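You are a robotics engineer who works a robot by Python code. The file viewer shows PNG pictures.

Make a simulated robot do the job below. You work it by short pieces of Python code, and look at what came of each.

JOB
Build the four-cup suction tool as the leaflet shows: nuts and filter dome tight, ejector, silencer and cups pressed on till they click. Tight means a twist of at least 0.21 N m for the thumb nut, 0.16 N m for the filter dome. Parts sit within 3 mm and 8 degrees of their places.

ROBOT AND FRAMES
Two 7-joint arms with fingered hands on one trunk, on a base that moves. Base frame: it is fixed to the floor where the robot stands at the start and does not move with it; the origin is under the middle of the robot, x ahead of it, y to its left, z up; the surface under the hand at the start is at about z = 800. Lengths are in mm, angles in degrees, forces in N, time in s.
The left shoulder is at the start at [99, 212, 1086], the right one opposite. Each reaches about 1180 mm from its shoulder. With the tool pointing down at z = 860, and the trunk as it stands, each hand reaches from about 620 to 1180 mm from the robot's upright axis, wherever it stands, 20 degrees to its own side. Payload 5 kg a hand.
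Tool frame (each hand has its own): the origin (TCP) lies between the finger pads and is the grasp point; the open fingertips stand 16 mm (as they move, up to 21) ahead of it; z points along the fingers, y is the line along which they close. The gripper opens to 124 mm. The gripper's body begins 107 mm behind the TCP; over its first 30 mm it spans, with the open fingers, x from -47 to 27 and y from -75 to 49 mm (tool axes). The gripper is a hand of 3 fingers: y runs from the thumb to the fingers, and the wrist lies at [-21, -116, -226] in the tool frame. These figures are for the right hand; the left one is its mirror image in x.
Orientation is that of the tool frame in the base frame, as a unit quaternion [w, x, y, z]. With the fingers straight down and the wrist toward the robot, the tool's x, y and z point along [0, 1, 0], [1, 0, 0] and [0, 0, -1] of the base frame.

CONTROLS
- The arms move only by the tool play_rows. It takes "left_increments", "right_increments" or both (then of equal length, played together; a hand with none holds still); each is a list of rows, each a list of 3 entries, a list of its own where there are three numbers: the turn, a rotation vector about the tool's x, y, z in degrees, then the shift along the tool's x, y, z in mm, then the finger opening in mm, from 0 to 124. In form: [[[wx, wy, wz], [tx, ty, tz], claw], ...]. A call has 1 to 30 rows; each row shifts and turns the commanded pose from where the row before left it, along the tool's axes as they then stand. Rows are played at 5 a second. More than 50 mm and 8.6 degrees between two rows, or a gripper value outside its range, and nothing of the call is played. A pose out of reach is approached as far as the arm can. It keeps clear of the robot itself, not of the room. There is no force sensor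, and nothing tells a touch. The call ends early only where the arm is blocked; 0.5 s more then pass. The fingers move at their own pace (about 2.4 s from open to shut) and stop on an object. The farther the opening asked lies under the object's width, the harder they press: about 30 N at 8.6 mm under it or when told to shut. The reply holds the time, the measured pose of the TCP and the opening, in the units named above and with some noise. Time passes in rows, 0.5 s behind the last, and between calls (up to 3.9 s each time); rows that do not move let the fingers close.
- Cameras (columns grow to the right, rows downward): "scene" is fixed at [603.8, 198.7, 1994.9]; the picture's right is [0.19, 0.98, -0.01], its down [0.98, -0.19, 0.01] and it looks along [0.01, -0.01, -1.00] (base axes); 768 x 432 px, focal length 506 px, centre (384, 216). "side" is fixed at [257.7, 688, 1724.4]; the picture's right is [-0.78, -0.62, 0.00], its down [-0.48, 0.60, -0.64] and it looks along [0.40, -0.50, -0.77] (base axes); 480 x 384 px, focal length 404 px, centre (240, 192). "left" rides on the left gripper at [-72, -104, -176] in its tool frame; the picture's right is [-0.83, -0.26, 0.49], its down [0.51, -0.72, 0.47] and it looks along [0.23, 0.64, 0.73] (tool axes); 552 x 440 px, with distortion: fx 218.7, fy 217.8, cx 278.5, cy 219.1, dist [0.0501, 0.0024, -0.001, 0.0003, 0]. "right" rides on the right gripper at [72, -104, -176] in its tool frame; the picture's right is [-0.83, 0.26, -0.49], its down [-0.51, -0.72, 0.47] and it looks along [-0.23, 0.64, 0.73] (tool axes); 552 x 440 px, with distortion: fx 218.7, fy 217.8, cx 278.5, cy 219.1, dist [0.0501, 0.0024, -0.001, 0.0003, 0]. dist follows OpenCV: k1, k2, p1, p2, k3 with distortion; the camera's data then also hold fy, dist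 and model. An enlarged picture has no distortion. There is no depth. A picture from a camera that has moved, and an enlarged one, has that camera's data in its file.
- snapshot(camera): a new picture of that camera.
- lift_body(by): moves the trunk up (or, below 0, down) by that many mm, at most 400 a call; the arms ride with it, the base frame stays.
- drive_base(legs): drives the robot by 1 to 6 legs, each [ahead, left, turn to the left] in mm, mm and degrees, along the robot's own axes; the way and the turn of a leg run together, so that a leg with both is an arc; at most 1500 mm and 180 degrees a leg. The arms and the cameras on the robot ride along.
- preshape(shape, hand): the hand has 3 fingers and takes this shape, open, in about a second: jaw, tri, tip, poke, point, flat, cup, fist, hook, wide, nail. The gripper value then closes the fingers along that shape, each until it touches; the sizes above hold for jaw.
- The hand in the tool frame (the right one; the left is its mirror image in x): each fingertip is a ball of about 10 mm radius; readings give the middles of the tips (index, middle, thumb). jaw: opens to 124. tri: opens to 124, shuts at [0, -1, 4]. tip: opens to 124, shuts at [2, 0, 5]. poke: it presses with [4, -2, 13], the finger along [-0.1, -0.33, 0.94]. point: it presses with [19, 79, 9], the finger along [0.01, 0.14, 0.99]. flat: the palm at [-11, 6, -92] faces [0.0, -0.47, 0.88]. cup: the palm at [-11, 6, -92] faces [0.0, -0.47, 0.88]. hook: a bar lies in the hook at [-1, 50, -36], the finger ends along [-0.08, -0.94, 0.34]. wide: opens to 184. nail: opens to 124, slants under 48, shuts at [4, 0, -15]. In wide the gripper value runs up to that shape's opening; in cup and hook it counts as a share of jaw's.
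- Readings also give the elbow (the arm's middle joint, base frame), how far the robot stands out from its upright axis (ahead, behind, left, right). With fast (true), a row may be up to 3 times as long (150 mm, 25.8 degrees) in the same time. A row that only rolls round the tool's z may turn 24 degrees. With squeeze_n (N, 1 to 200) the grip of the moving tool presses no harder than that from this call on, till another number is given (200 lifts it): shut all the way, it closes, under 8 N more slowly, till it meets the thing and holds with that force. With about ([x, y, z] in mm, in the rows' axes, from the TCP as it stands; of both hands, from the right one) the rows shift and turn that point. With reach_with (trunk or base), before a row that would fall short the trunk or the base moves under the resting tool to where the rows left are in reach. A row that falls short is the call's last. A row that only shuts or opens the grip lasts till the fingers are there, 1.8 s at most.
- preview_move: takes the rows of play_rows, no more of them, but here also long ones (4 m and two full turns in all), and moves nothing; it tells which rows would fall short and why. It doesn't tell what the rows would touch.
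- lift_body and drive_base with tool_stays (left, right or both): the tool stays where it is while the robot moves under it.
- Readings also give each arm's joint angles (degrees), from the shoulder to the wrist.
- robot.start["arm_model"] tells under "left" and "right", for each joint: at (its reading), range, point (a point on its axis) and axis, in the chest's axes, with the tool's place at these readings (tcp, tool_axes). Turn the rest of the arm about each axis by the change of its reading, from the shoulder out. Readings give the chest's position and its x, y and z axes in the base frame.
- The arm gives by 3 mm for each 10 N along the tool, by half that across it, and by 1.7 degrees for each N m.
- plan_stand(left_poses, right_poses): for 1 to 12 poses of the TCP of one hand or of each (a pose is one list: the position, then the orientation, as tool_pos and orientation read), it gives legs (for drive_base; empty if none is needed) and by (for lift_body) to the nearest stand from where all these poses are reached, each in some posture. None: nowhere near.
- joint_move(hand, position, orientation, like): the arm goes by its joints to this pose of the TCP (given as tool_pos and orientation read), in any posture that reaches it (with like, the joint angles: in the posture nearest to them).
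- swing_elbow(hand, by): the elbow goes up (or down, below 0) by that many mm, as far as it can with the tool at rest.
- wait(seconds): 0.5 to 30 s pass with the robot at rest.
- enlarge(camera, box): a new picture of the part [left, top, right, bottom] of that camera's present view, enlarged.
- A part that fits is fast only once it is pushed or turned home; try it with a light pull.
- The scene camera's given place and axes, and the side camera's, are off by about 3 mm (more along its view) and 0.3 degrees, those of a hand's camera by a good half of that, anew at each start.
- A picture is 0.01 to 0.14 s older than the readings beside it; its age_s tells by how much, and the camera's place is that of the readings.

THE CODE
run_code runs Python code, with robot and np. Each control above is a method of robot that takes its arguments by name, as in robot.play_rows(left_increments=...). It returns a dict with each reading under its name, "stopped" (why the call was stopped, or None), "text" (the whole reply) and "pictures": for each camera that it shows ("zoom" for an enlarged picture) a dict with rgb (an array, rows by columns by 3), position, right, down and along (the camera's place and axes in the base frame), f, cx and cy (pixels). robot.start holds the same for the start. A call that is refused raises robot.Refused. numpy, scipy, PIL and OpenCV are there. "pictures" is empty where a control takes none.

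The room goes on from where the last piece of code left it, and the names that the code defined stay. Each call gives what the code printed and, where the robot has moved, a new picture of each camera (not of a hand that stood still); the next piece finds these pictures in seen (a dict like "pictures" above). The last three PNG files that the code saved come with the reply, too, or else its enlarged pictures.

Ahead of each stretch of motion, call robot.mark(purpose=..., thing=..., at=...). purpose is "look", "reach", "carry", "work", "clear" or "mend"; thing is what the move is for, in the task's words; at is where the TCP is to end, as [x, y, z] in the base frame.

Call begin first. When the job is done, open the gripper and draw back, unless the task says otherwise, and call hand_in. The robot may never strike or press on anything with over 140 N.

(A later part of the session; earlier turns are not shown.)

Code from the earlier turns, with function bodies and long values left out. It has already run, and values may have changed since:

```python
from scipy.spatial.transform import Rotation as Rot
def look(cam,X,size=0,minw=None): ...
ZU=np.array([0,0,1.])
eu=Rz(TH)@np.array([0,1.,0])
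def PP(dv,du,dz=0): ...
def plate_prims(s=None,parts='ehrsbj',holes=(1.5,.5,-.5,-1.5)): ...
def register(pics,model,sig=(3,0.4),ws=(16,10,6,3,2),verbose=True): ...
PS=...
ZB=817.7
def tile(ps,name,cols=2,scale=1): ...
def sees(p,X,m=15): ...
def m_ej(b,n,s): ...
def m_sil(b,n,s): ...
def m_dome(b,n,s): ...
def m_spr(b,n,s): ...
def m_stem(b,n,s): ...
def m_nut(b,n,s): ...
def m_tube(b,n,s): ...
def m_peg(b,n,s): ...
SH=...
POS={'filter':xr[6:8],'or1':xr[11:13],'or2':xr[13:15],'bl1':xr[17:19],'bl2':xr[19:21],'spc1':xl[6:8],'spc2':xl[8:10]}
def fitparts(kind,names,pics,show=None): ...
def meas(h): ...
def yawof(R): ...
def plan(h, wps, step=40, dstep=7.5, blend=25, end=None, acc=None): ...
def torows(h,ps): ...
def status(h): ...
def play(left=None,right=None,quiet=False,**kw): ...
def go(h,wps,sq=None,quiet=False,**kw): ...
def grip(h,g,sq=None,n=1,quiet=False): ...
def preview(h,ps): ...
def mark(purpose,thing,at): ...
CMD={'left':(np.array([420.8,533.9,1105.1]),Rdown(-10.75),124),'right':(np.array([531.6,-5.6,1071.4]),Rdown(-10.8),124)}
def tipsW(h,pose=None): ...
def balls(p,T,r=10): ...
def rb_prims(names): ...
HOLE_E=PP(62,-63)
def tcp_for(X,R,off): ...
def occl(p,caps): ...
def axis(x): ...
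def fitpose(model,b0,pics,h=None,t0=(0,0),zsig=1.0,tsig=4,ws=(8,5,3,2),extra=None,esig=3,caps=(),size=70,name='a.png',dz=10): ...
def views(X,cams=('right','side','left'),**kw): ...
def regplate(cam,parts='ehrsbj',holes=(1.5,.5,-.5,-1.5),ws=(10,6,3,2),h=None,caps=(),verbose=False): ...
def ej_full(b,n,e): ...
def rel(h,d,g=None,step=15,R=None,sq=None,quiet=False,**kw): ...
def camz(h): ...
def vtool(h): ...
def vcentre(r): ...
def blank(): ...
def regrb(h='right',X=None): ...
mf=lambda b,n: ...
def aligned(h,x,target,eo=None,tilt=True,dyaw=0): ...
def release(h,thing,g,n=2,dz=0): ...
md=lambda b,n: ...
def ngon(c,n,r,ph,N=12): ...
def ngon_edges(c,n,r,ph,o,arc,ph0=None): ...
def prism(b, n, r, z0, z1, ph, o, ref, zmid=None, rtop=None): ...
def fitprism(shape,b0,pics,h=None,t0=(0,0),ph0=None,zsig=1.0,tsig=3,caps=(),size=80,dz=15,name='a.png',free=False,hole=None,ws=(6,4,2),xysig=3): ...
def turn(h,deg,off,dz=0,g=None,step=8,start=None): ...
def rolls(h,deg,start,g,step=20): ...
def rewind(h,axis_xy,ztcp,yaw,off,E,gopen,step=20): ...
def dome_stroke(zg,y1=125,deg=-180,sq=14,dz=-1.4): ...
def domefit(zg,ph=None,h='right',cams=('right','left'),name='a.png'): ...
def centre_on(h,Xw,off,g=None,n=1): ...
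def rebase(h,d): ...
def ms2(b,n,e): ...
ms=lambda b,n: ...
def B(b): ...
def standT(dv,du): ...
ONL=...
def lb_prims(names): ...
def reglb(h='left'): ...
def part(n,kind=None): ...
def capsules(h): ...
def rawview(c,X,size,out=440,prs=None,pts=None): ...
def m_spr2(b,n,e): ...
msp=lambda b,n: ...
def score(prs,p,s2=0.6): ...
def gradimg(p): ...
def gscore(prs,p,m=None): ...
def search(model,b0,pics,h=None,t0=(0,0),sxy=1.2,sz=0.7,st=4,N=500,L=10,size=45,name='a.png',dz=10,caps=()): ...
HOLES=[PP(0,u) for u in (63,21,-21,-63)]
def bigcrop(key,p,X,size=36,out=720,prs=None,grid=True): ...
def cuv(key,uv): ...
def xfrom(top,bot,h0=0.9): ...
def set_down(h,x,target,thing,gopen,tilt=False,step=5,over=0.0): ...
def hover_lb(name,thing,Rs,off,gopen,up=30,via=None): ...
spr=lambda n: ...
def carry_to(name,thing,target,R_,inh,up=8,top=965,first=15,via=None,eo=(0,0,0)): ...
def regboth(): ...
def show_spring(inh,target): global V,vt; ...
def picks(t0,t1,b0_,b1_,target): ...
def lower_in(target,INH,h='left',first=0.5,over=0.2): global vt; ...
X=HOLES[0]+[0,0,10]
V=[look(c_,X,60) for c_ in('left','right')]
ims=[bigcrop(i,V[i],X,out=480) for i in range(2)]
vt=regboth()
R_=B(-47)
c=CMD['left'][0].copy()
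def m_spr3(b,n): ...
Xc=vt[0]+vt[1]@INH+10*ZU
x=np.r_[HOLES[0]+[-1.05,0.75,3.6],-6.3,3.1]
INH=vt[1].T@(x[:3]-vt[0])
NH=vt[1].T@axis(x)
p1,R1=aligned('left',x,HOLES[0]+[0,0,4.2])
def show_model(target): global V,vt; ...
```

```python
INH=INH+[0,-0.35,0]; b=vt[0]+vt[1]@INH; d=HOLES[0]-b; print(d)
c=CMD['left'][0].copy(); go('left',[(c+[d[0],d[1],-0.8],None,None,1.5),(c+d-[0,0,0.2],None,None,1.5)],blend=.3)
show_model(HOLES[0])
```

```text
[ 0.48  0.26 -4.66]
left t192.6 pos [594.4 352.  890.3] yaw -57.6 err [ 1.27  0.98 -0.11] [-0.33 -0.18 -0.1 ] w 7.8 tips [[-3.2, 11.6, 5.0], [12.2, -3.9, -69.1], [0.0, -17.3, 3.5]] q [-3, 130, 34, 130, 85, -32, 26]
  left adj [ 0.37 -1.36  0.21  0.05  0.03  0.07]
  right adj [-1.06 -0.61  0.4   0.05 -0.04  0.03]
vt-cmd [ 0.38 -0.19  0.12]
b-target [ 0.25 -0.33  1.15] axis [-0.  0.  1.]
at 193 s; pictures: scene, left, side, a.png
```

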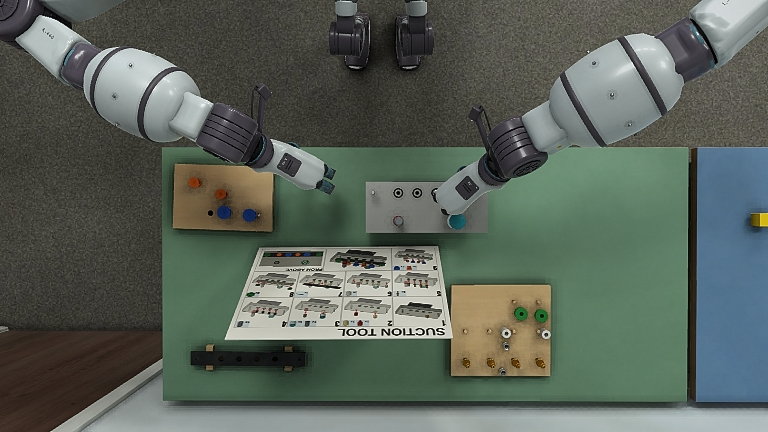

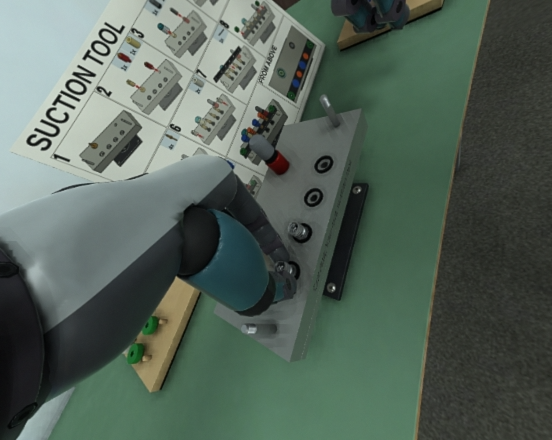

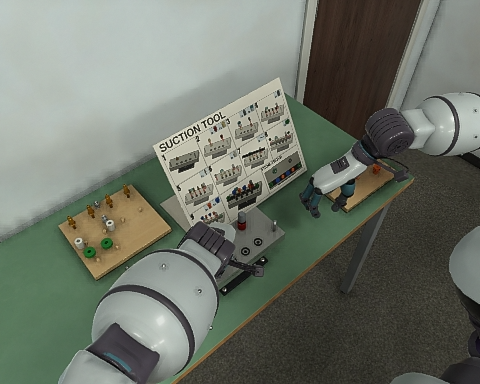

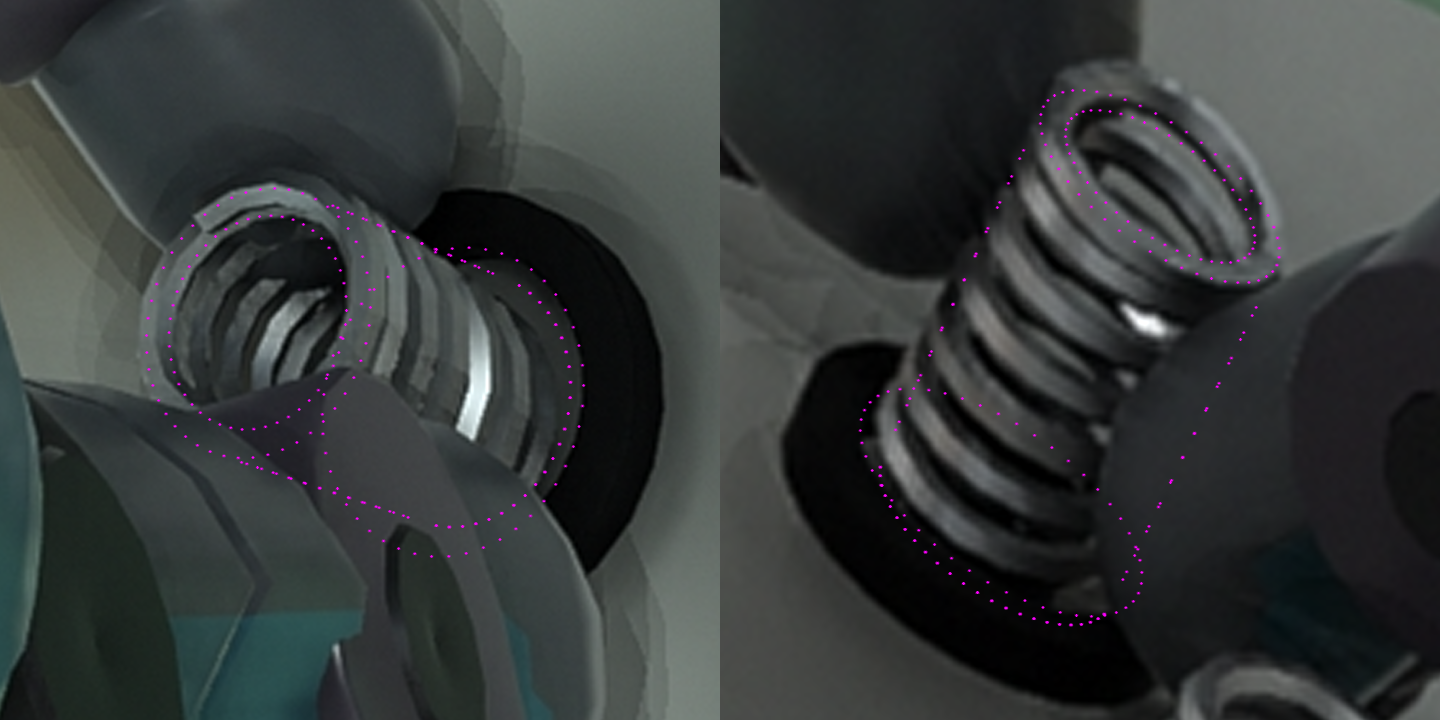

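```python
xq=picks((262,305),(440,172),(443,430),(280,495),HOLES[0])
# reference: the seated spring in ring 2, seen by both hand cameras
X2=HOLES[1]+[0,0,10]; V2=[look(c_,X2,50) for c_ in('left','right','scene')]
tile([bigcrop(10+i,V2[i],X2,out=600,prs=m_spr3(HOLES[1],ZU)+plate_prims(parts='r',holes=(.5,))) for i in range(3)],'b.png',cols=3)
Xc=vt[0]+vt[1]@INH+10*ZU
tile([bigcrop(i,V[i],Xc,prs=m_spr3(xq[:3],axis(xq))) for i in range(2)],'a.png')
```

```text
foot-target [0.7  1.54 1.34] tilt [ 6.87 -3.93] len 19.5 [0.01 0.01] [0.07 0.07]
at 193 s; pictures: b.png, a.png
```

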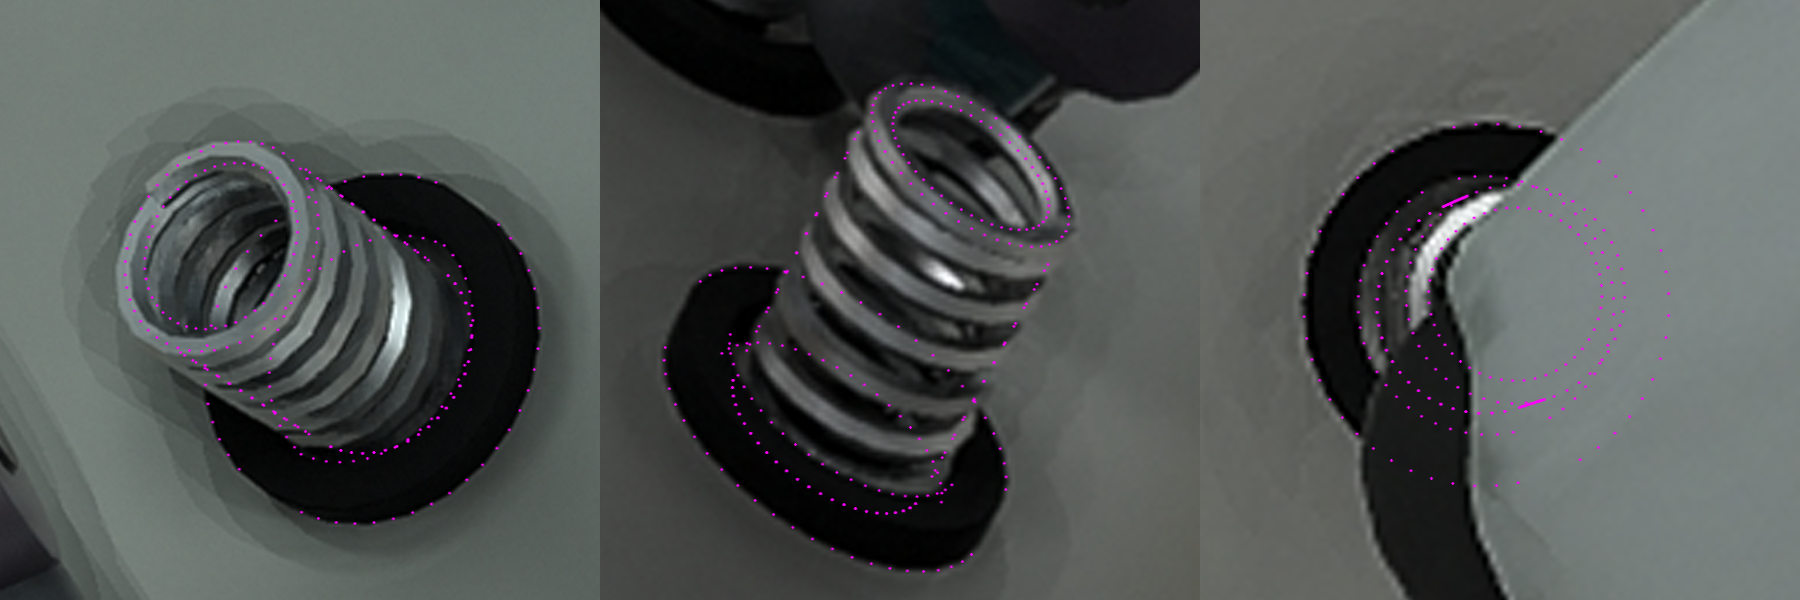

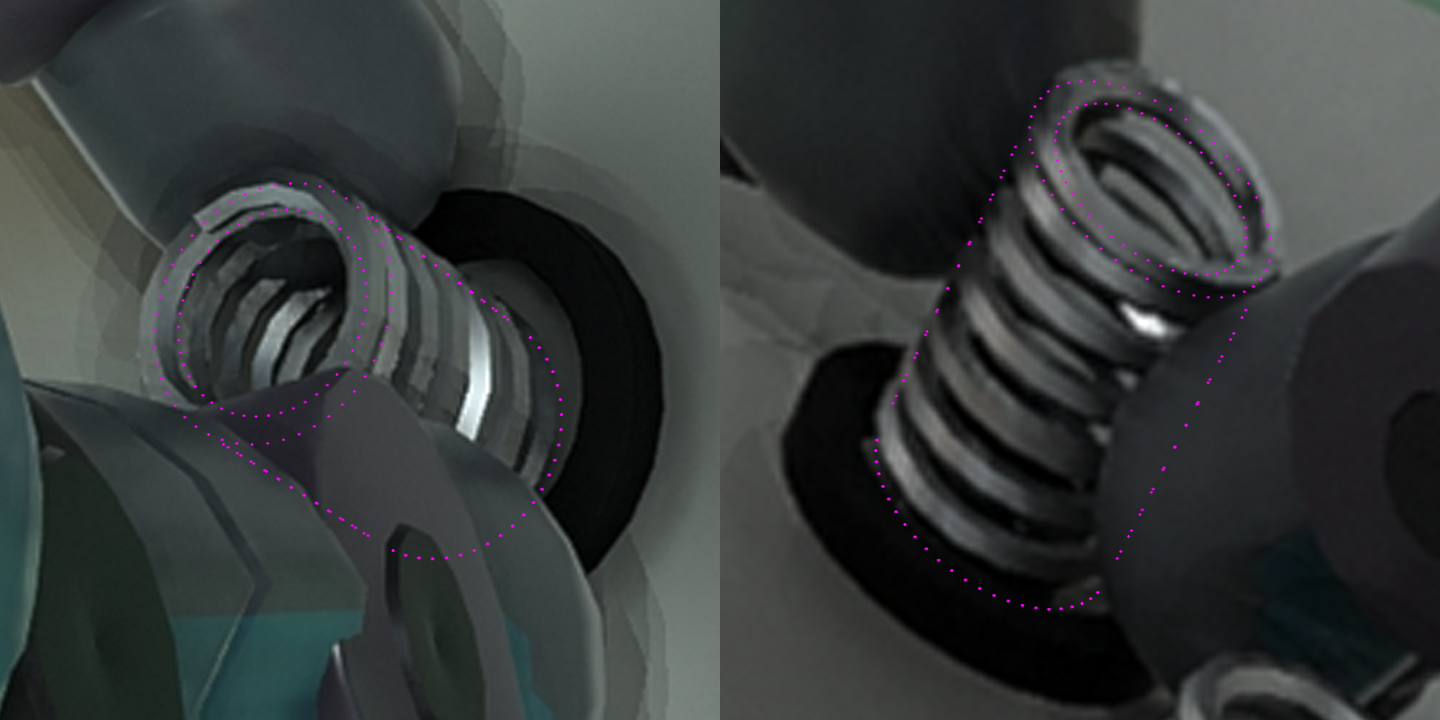

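```python
def xfrom(top,bot):
    n=(top-bot)/np.linalg.norm(top-bot); return np.r_[(top+bot)/2-n*10.1,np.degrees([-n[1],n[0]])]
def m_spr3(b,n): return [('c',b+n*19.8,n,6.45,'all'),('c',b+n*19.8,n,5.15,'all'),('c',b+n*0.3,n,6.45,'front'),('c',b+n*0.3,n,6.45,'front'),('s',b+n*1,b+n*18,6.45),('s',b+n*1.5,b+n*17.5,6.45)]
x=picks((262,305),(440,172),(443,430),(280,495),HOLES[0]); INH=vt[1].T@(x[:3]-vt[0]); NH=vt[1].T@axis(x); print(INH,NH)
p1,R1=aligned('left',x,HOLES[0]+[-0.1,-0.2,3.0]); print(R1[:,2]); c=CMD['left'][0].copy()
go('left',[(c+[0,0,1.5],None,None,1.5),(p1,R1,None,2)],step=2,dstep=2.5,blend=.5)
show_model(HOLES[0])
```

```text
foot-target [0.66 1.48 1.89] tilt [ 6.87 -3.93] len 19.5 [0.01 0.01] [0.07 0.07]
[-2.18 -2.7  18.69] [-0.01  0.01 -1.  ]
[-0.01 -0.01 -1.  ]
left t194.1 pos [595.  352.6 889.8] yaw -57.7 err [ 1.35  1.02 -1.76] [-0.07 -0.29  0.03] w 7.8 tips [[-3.2, 11.6, 5.0], [12.2, -3.9, -69.1], [0.0, -17.3, 3.5]] q [-5, 125, 35, 128, 95, -30, 17]
  left adj [-0.13 -1.17 -0.09  0.01 -0.04 -0.02]
  right adj [-1.14 -0.86  0.48  0.05 -0.05  0.03]
vt-cmd [ 1.19  0.38 -0.72]
b-target [0.73 0.45 2.16] axis [-0. -0.  1.]
at 194 s; pictures: scene, left, side, a.png
```

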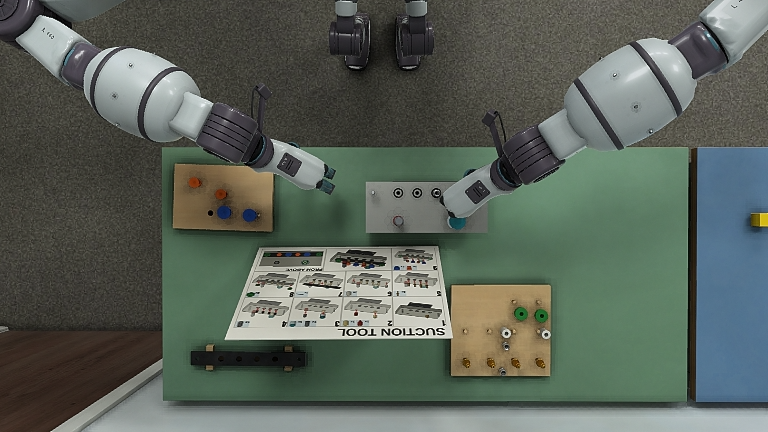

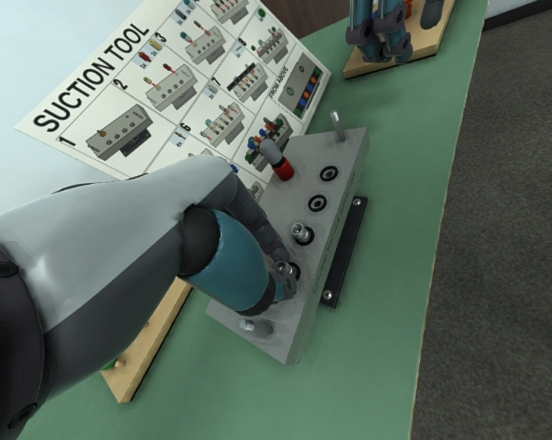

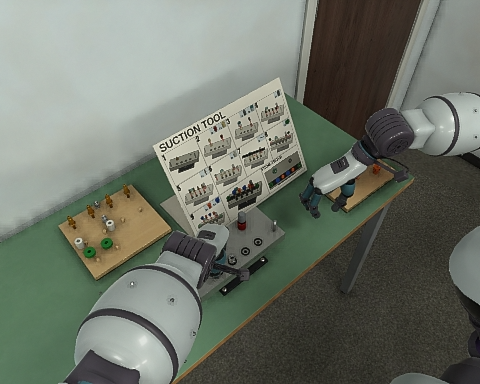

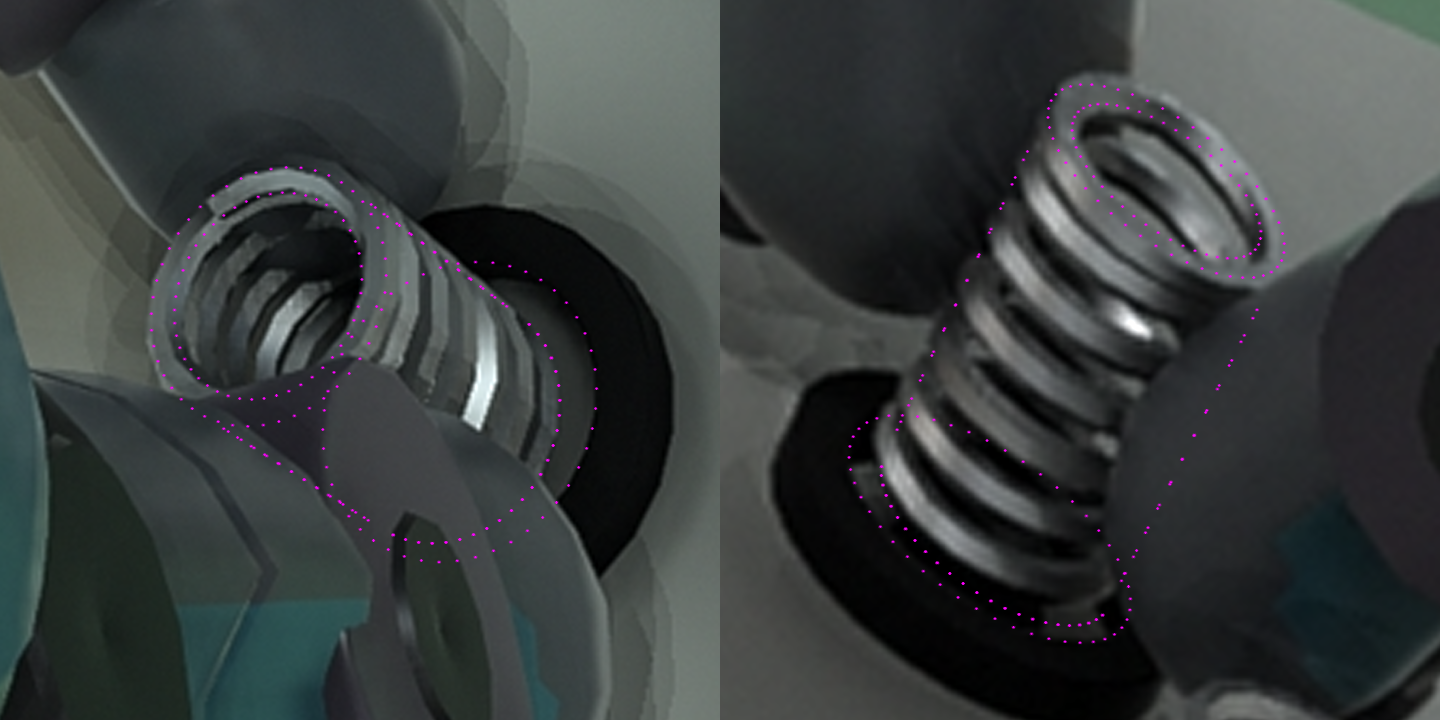

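```python
c=CMD['left'][0].copy(); go('left',[(c+[-0.9,-0.7,0],None,None,1),(c+[-0.9,-0.7,-3.0],None,None,1)],blend=.2)
show_model(HOLES[0])
```

```text
left t195.5 pos [595.2 351.5 887.1] yaw -57.7 err [ 2.45  0.62 -1.46] [-0.07 -0.29  0.  ] w 7.9 tips [[-3.2, 11.6, 5.0], [11.8, -4.6, -69.5], [0.0, -17.3, 3.5]] q [-5, 125, 35, 128, 94, -29, 18]
  left adj [ 0.62 -0.6   1.02  0.05  0.04 -0.01]
  right adj [-1.01 -0.67  0.43  0.05 -0.05  0.04]
vt-cmd [ 0.31  0.66 -0.57]
b-target [-1.03  0.05 -0.69] axis [-0.   -0.01  1.  ]
at 196 s; pictures: scene, side, a.png
```

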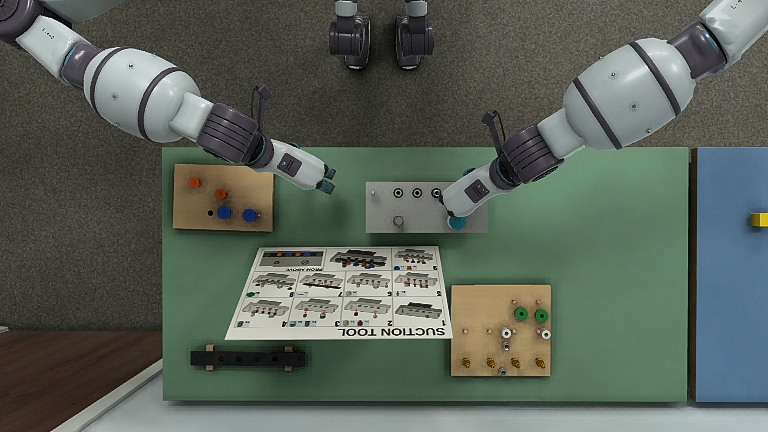

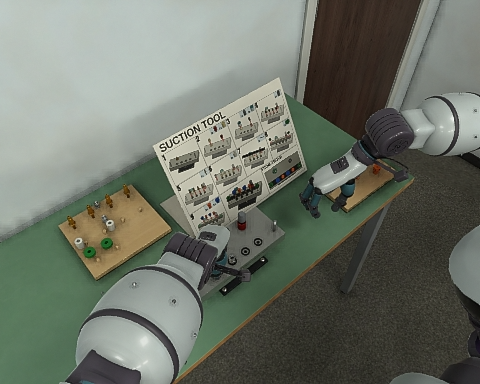

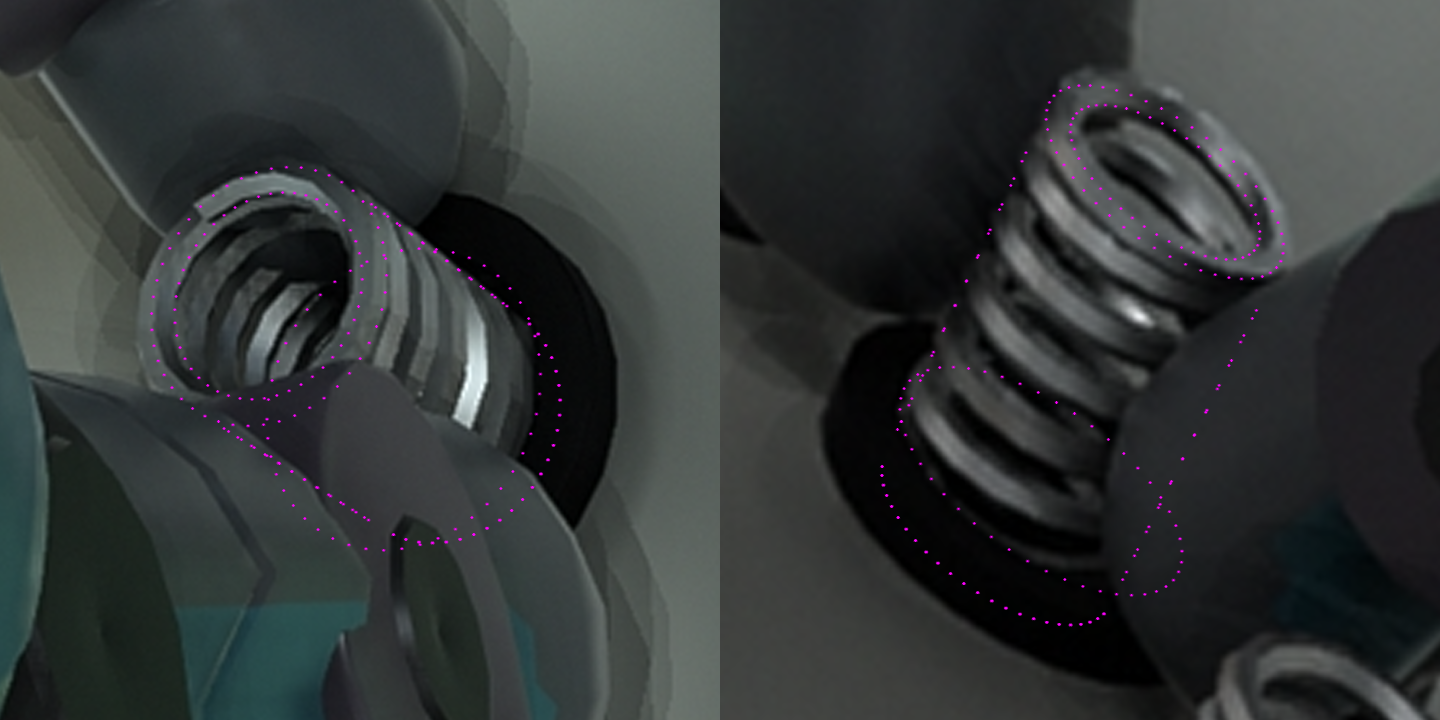

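```python
release('left','spring',25); vt=regboth()
tile([rawview(c_,HOLES[0]+[0,0,10],40,500,m_spr3(HOLES[0],ZU)) for c_ in('left','right')],'a.png')
# next: spring 4 between the stems; spring 3 with the pinch along the row
for nm,Rs in (('spr4',B(0)),('spr3',B(-92)),('spr3',Rot.from_rotvec(np.radians(-12)*eu).as_matrix()@B(-90))):
    g_=np.r_[POS[nm],ZB+19]; print(nm,Rs[:,2],robot.preview_move(left_increments=torows('left',[(CMD['left'][0]+[0,0,80],CMD['left'][1],25),(g_+[0,0,100],Rs,25),(g_,Rs,25)]))['text'])
```

```text
left adj [ 0.55 -0.6   0.67  0.04  0.05  0.  ]
  right adj [-1.07 -0.77  0.51  0.04 -0.05  0.06]
vt-cmd [ 0.04  0.51 -0.38]
spr4 [ 0.  0. -1.] every row is in reach
left fingertips at the last pose, as now bent (base frame): [[1038.0, 383.0, 829.0], [1015.0, 403.0, 892.0], [994.0, 394.0, 831.0]]
spr3 [ 0.  0. -1.] left hand would fall short: row 2, 3 (row 2: joint 2 at its end (1 is at the shoulder); short by 38.0 mm and 5.0 degrees; another posture of the arm reaches the last pose; with reach_with the robot looks for a place from which the rows are in reach)
left fingertips at the last pose, as now bent (base frame): [[952.0, 387.0, 829.0], [973.0, 409.0, 892.0], [964.0, 431.0, 831.0]]
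spr3 [ 0.2  -0.04 -0.98] every row is in reach
left fingertips at the last pose, as now bent (base frame): [[954.0, 387.0, 829.0], [961.0, 412.0, 894.0], [964.0, 431.0, 831.0]]
at 197 s; pictures: scene, left, side, a.png
```

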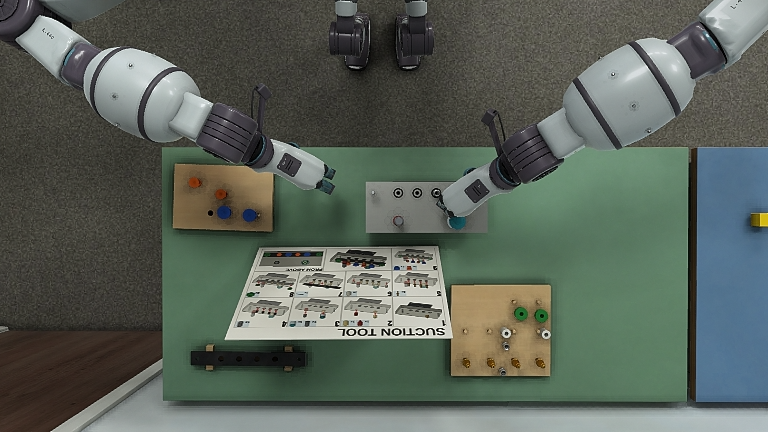

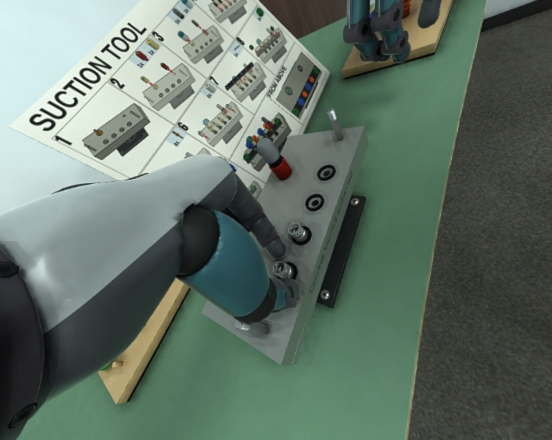

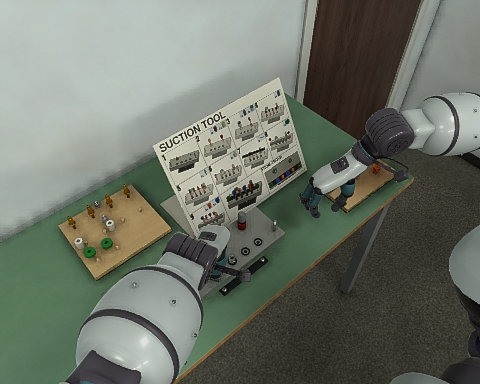

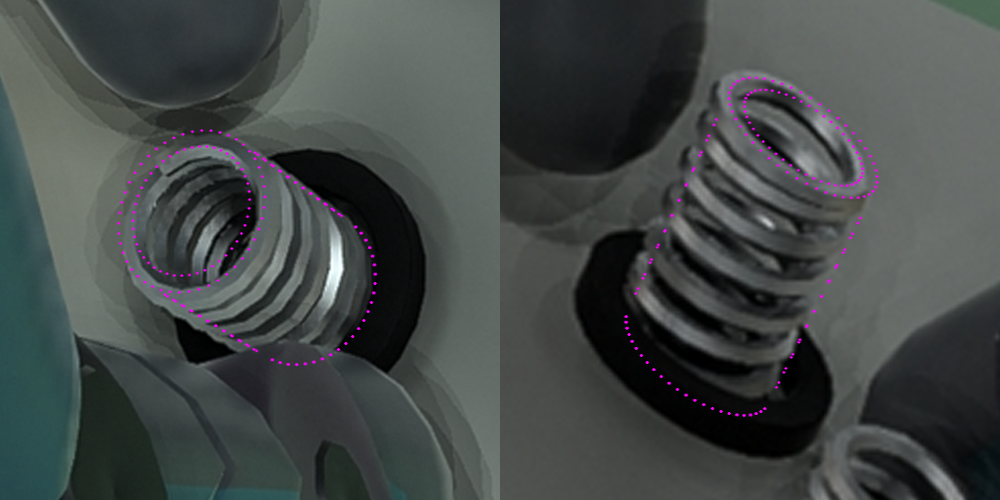

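```python
rebase('left',vt[0]-CMD['left'][0])
Rs=B(6); off_p=np.array([-2.2,0.0,18.9])
goal,g,vt=hover_lb('spr4','spring',Rs,off_p,23,up=56)
X=np.r_[POS['spr4'],ZB+12]
tile([rawview('left',X,110,600,spr('spr4')+lb_prims(ONL)),rawview('scene',X,110,600,spr('spr4'))]+[rawview('scene',PP(0,42,10),90,600,m_spr3(HOLES[0],ZU)+m_spr3(HOLES[1],ZU))],'a.png',cols=3)
```

```text
left t202.0 pos [1017.   392.3  890.7] yaw -4.6 err [ 1.68  0.98 -1.9 ] [0.   0.   0.08] w 23.2 tips [[-1.8, 20.5, 5.2], [12.6, -3.1, -57.3], [0.4, -22.7, 3.4]] q [-38, 147, 62, 63, 87, -49, 41]
  fit: left n210 med0.53 left n980 med0.24
 adj [ 0.35 -1.19 -0.33 -0.01  0.04  0.03]
vt-cmd [ 0.17  0.62 -0.57] rot [ 0.12 -0.07  0.13]
at 202 s; pictures: scene, left, side, a.png
```

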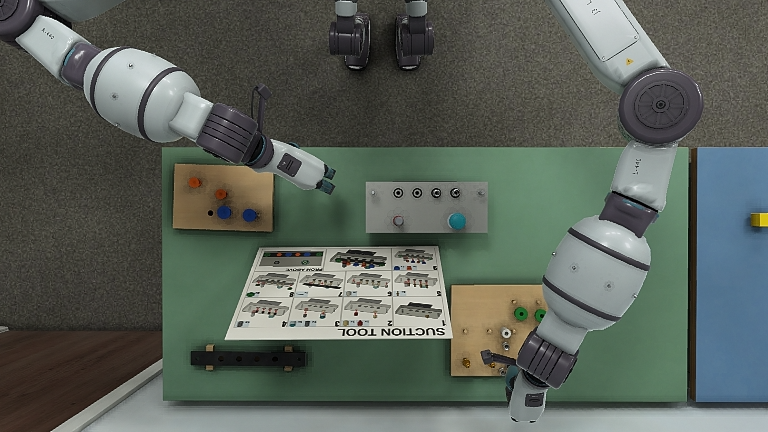

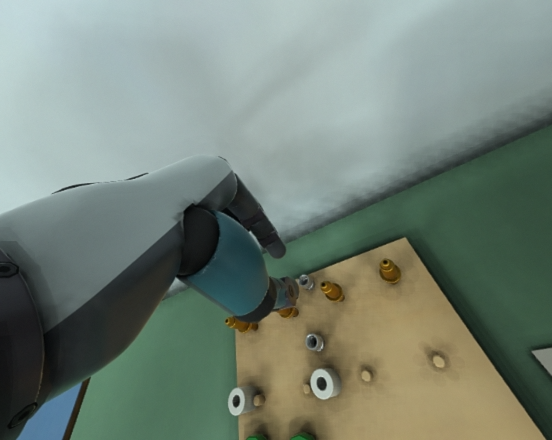

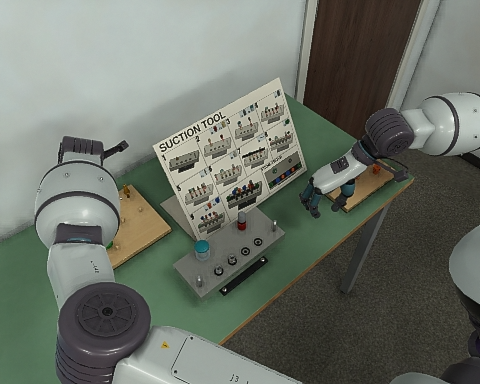

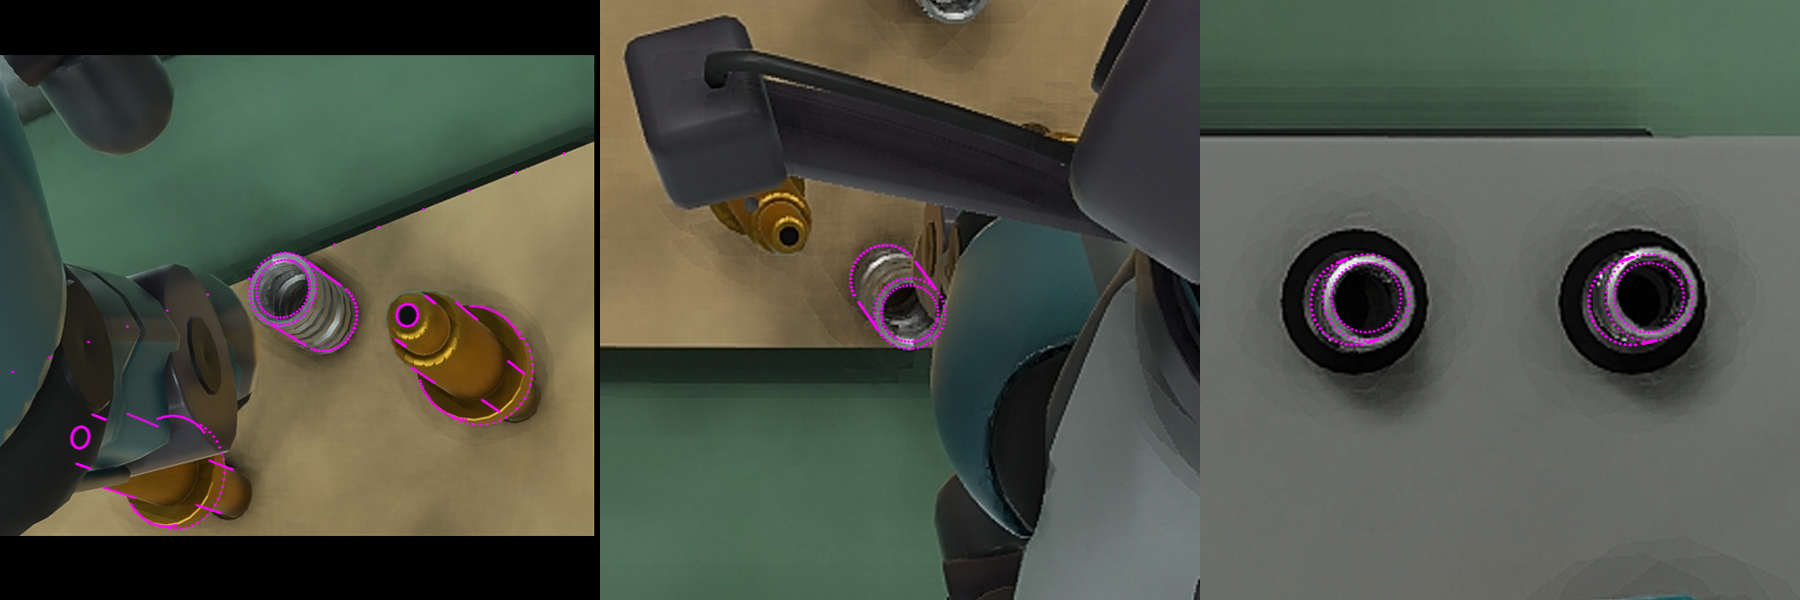

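```python
c=CMD['left'][0].copy(); ps=plan('left',[(np.r_[goal[:2],c[2]-6],None,None),(goal,None,None)],step=10); preview('left',ps); play(left=ps)
g=reglb(); vt=vtool('left'); print('vtool-goal',vt[0]-goal, vt[1].T@(np.r_[POS['spr4'],ZB]-vt[0]))
T_=tipsW('left',vt)[[0,2]]
tile([rawview('left',X,90,600,spr('spr4')+lb_prims(ONL),T_),rawview('scene',X,90,600,spr('spr4'),T_)],'a.png',cols=2)
```

```text
every row is in reach
left fingertips at the last pose, as now bent (base frame): [[1037.0, 387.0, 831.0], [1013.0, 404.0, 893.0], [993.0, 393.0, 833.0]]
left t203.6 pos [1017.3  390.7  835.2] yaw -4.6 err [ 1.98 -0.62 -1.4 ] [0.   0.   0.08] w 23.2 tips [[-1.8, 20.5, 5.2], [12.6, -3.1, -57.3], [0.4, -22.7, 3.4]] q [-42, 147, 64, 63, 83, -47, 44]
  fit: left n187 med0.68 left n930 med0.27
 adj [-0.32 -1.11 -0.71 -0.03  0.05  0.08]
vtool-goal [ 0.3  -1.64  0.01] [-0.65 -0.5  18.9 ]
at 204 s; pictures: scene, left, side, a.png
```

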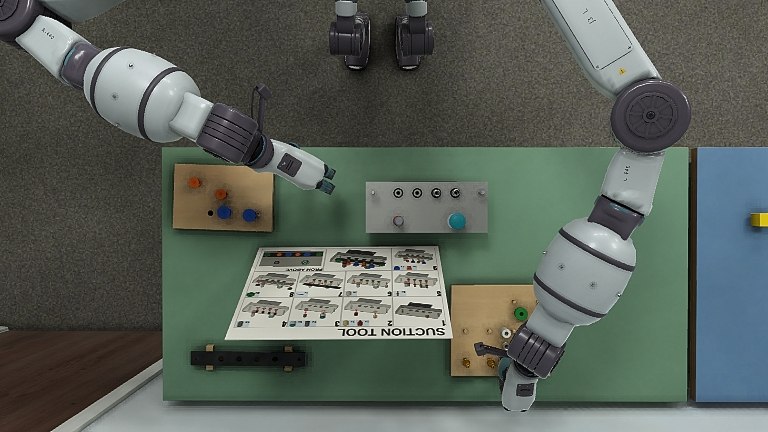

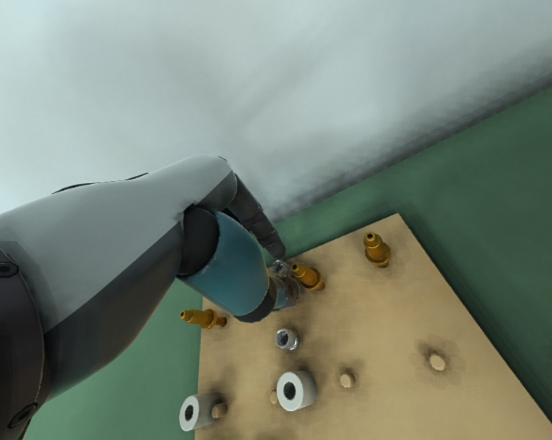

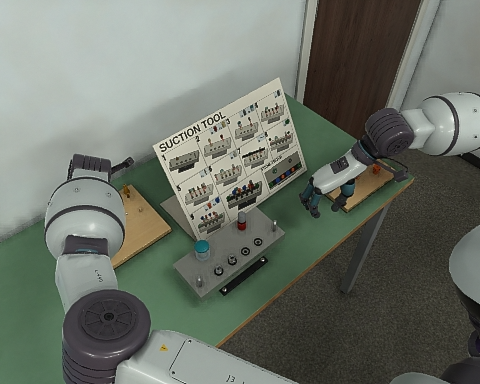

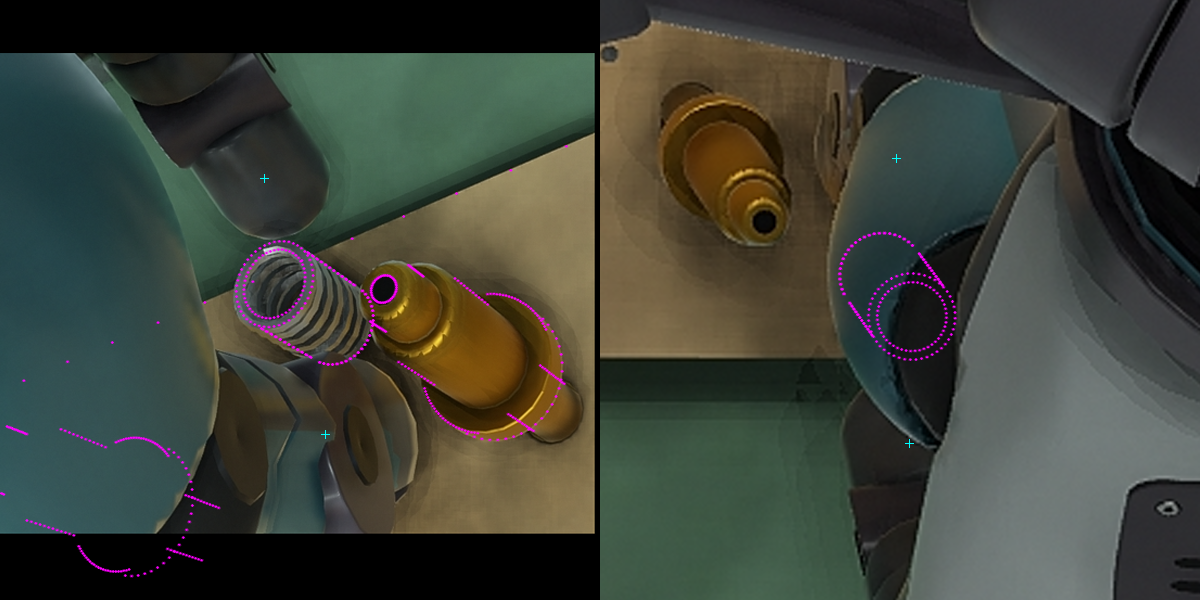

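```python
rel('left',[-0.5,1.5,0],step=2,quiet=True)
grip('left',0,sq=5)
INH=np.array([-2.3,-0.3,18.7]); R_=B(-47); FREE=[-1.5]
rebase('left',[0.3,-1.6,0])
carry_to('spr4','spring',HOLES[2],R_,INH,up=6.5,first=55,top=975)
def regboth(holes=None):
    # rings that carry a part count only with their outer front edge
    global ZL,ZR
    prs=plate_prims(parts='ehrs',holes=FREE)+[('c',hh,ZU,PS[0],'front') for hh in HOLES]+m_ej(HOLE_E,ZU,SH['ej'])[:2]
    for cam in ('left','right'):
        g=[look(cam,PP(25,u),200) for u in (-65,65)]
        for p in g: p['mask']=occl(p,capsules('left'))
        register(g,prs,ws=(10,6,3,2),sig=(1.5,0.2),verbose=False)
    vt=vtool('left'); print('vt-cmd',vt[0]-CMD['left'][0]); return vt
show_spring(INH,HOLES[2])
```

```text
left t205.5 pos [1016.9  391.8  835.9] yaw -4.6 err [ 2.08 -1.02 -0.7 ] [0.   0.   0.08] w 12.3 tips [[-3.5, 11.9, 5.3], [13.0, -3.6, -60.0], [0.1, -18.6, 2.7]] q [-42, 146, 63, 63, 83, -47, 44]
left t211.0 pos [576.5 272.9 894.6] yaw -57.7 err [-0.71  2.06 -0.6 ] [0.11 0.03 0.  ] w 8.2 tips [[-3.5, 11.9, 5.3], [13.1, -2.3, -68.5], [-1.2, -16.4, 4.2]] q [-29, 125, 67, 129, 80, -46, 33]
vt-cmd [-0.93  0.79  0.05]
b-target [-0.9   0.77  6.54]
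at 211 s; pictures: scene, left, side, a.png
```

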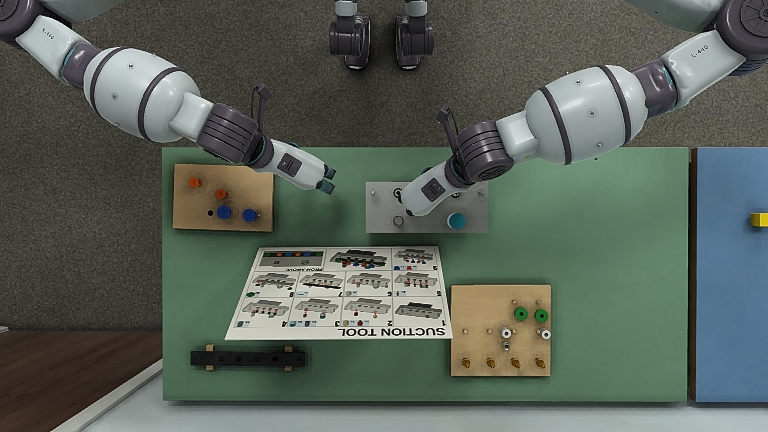

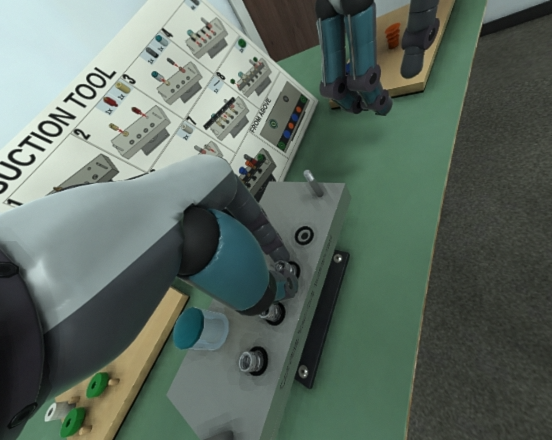

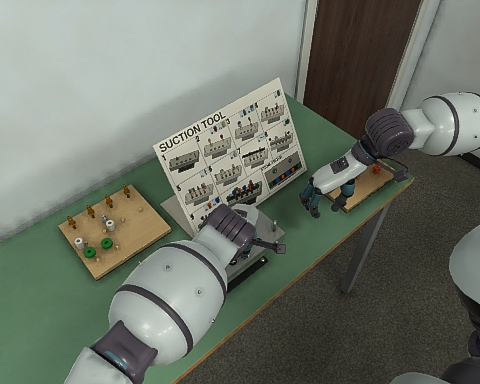

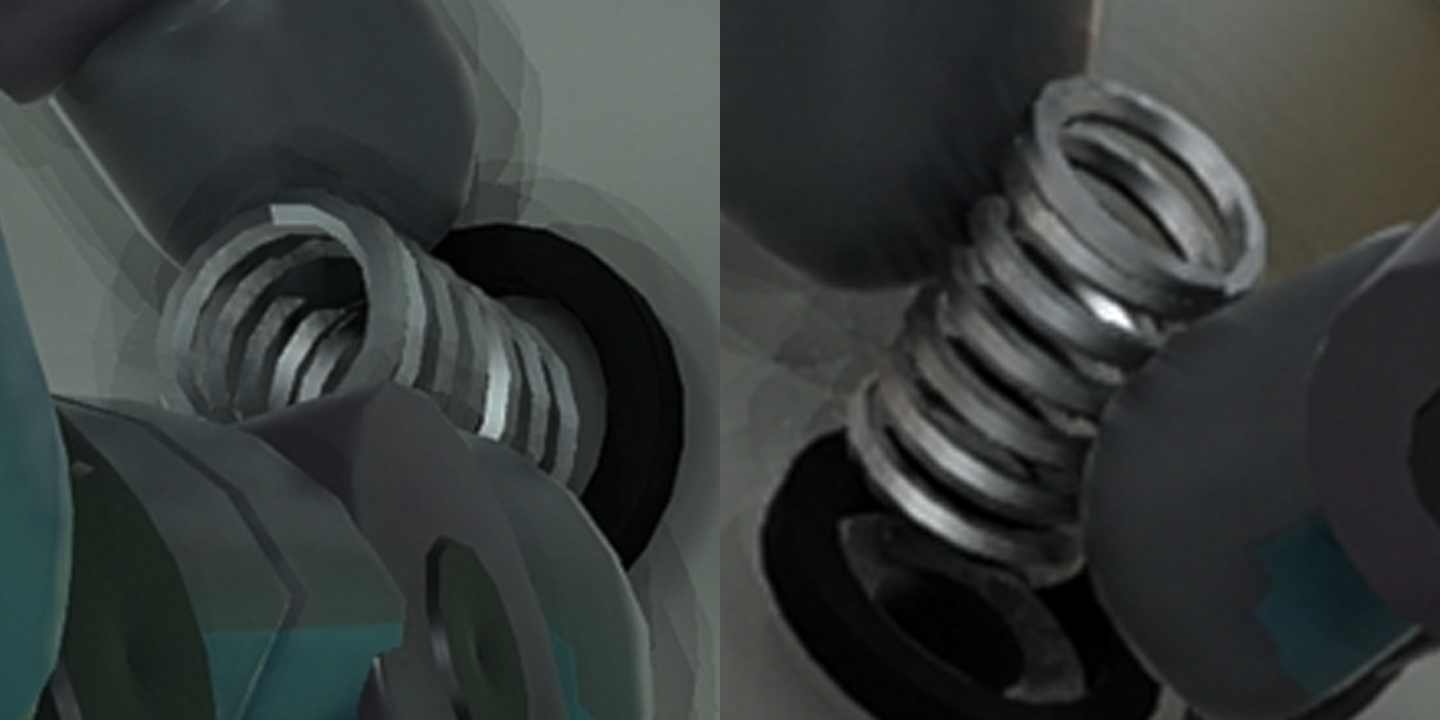

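```python
x=picks((281,320),(429,184),(468,440),(245,492),HOLES[2]); INH=vt[1].T@(x[:3]-vt[0]); NH=vt[1].T@axis(x); print(INH,NH)
p1,R1=aligned('left',x,HOLES[2]+[0,0,3.8],tilt=np.linalg.norm(x[3:])>3)
go('left',[(p1,R1,None)],step=2,dstep=2.5)
show_model(HOLES[2])
```

```text
foot-target [-2.24  1.79  6.46] tilt [0.13 0.84] len 19.3 [0.07 0.07] [0.08 0.08]
[-2.89 -1.88 18.78] [ 0.01  0.01 -1.  ]
left t211.8 pos [579.6 270.  892.1] yaw -57.7 err [ 0.15  0.95 -0.44] [0.11 0.03 0.  ] w 8.2 tips [[-3.5, 11.9, 5.3], [13.1, -2.3, -68.5], [-1.2, -16.4, 4.2]] q [-30, 126, 66, 128, 80, -46, 33]
vt-cmd [-1.22  0.58  0.29]
b-target [-0.29 -0.2   4.04] axis [ 0.01 -0.    1.  ]
at 212 s; pictures: scene, side, a.png
```

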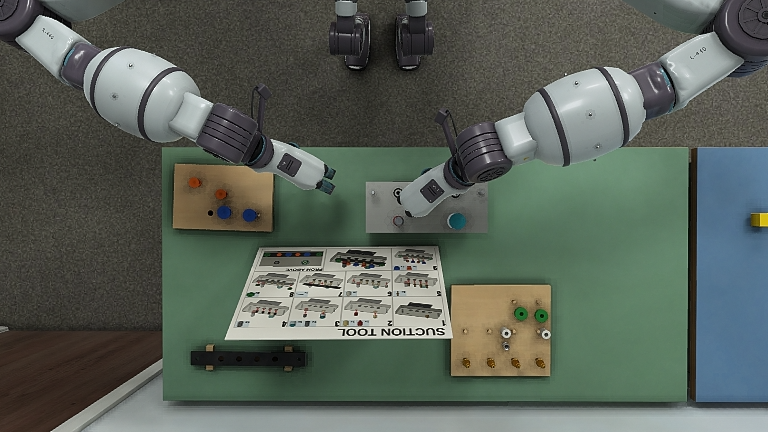

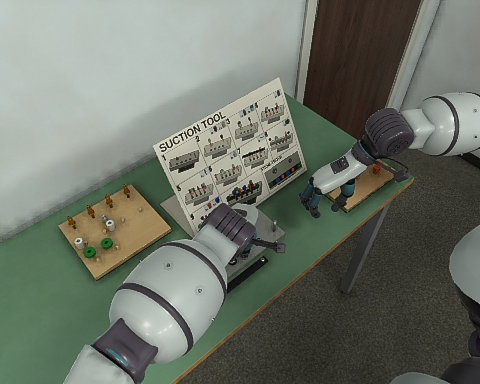

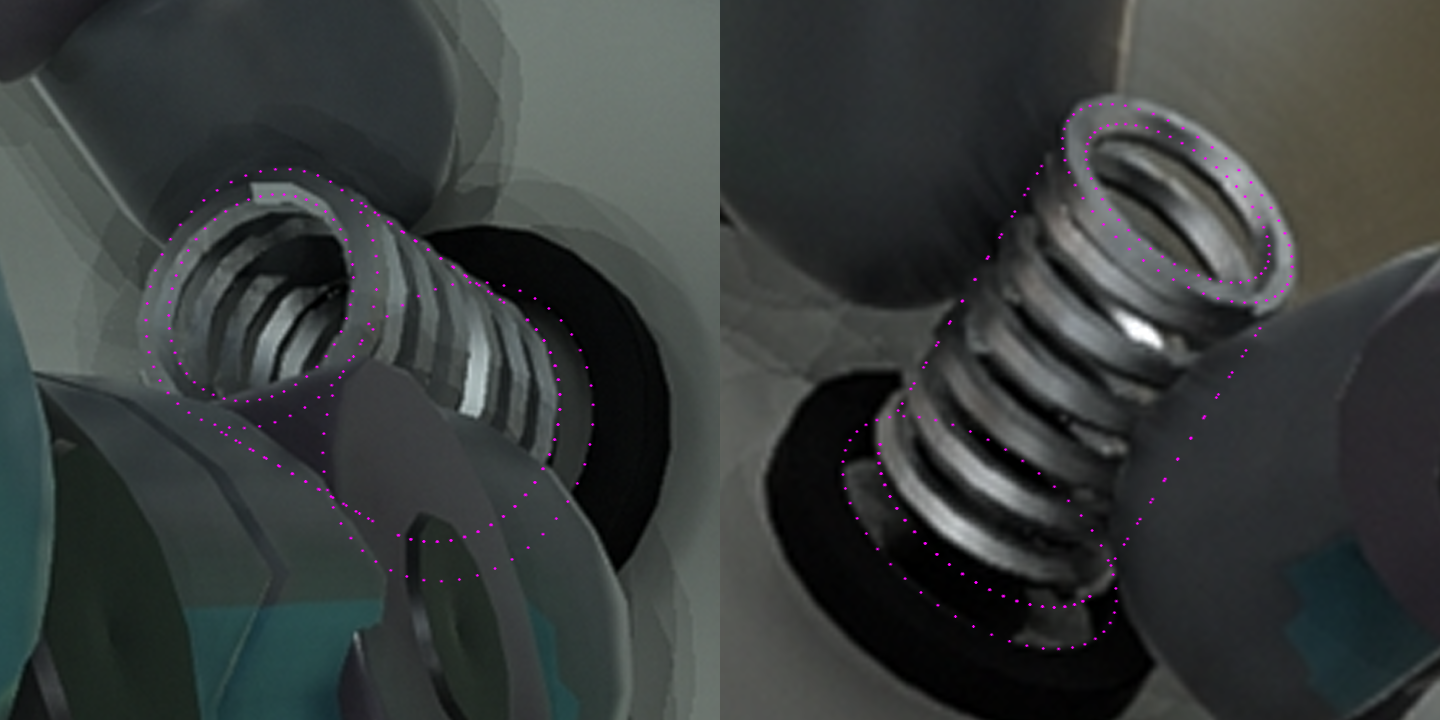

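```python
rel('left',[0.1,0.1,-4.4],step=1.2)
show_model(HOLES[2])
```

```text
left t213.0 pos [579.3 271.2 886.3] yaw -57.7 err [-0.25  2.05 -1.84] [0. 0. 0.] w 8.4 tips [[-3.5, 11.9, 5.3], [13.1, -2.3, -68.5], [-1.3, -16.7, 3.1]] q [-30, 126, 66, 128, 79, -46, 33]
vt-cmd [-1.1   0.46  0.37]
b-target [-0.08 -0.23 -0.28] axis [ 0.01 -0.    1.  ]
at 213 s; pictures: scene, left, side, a.png
```

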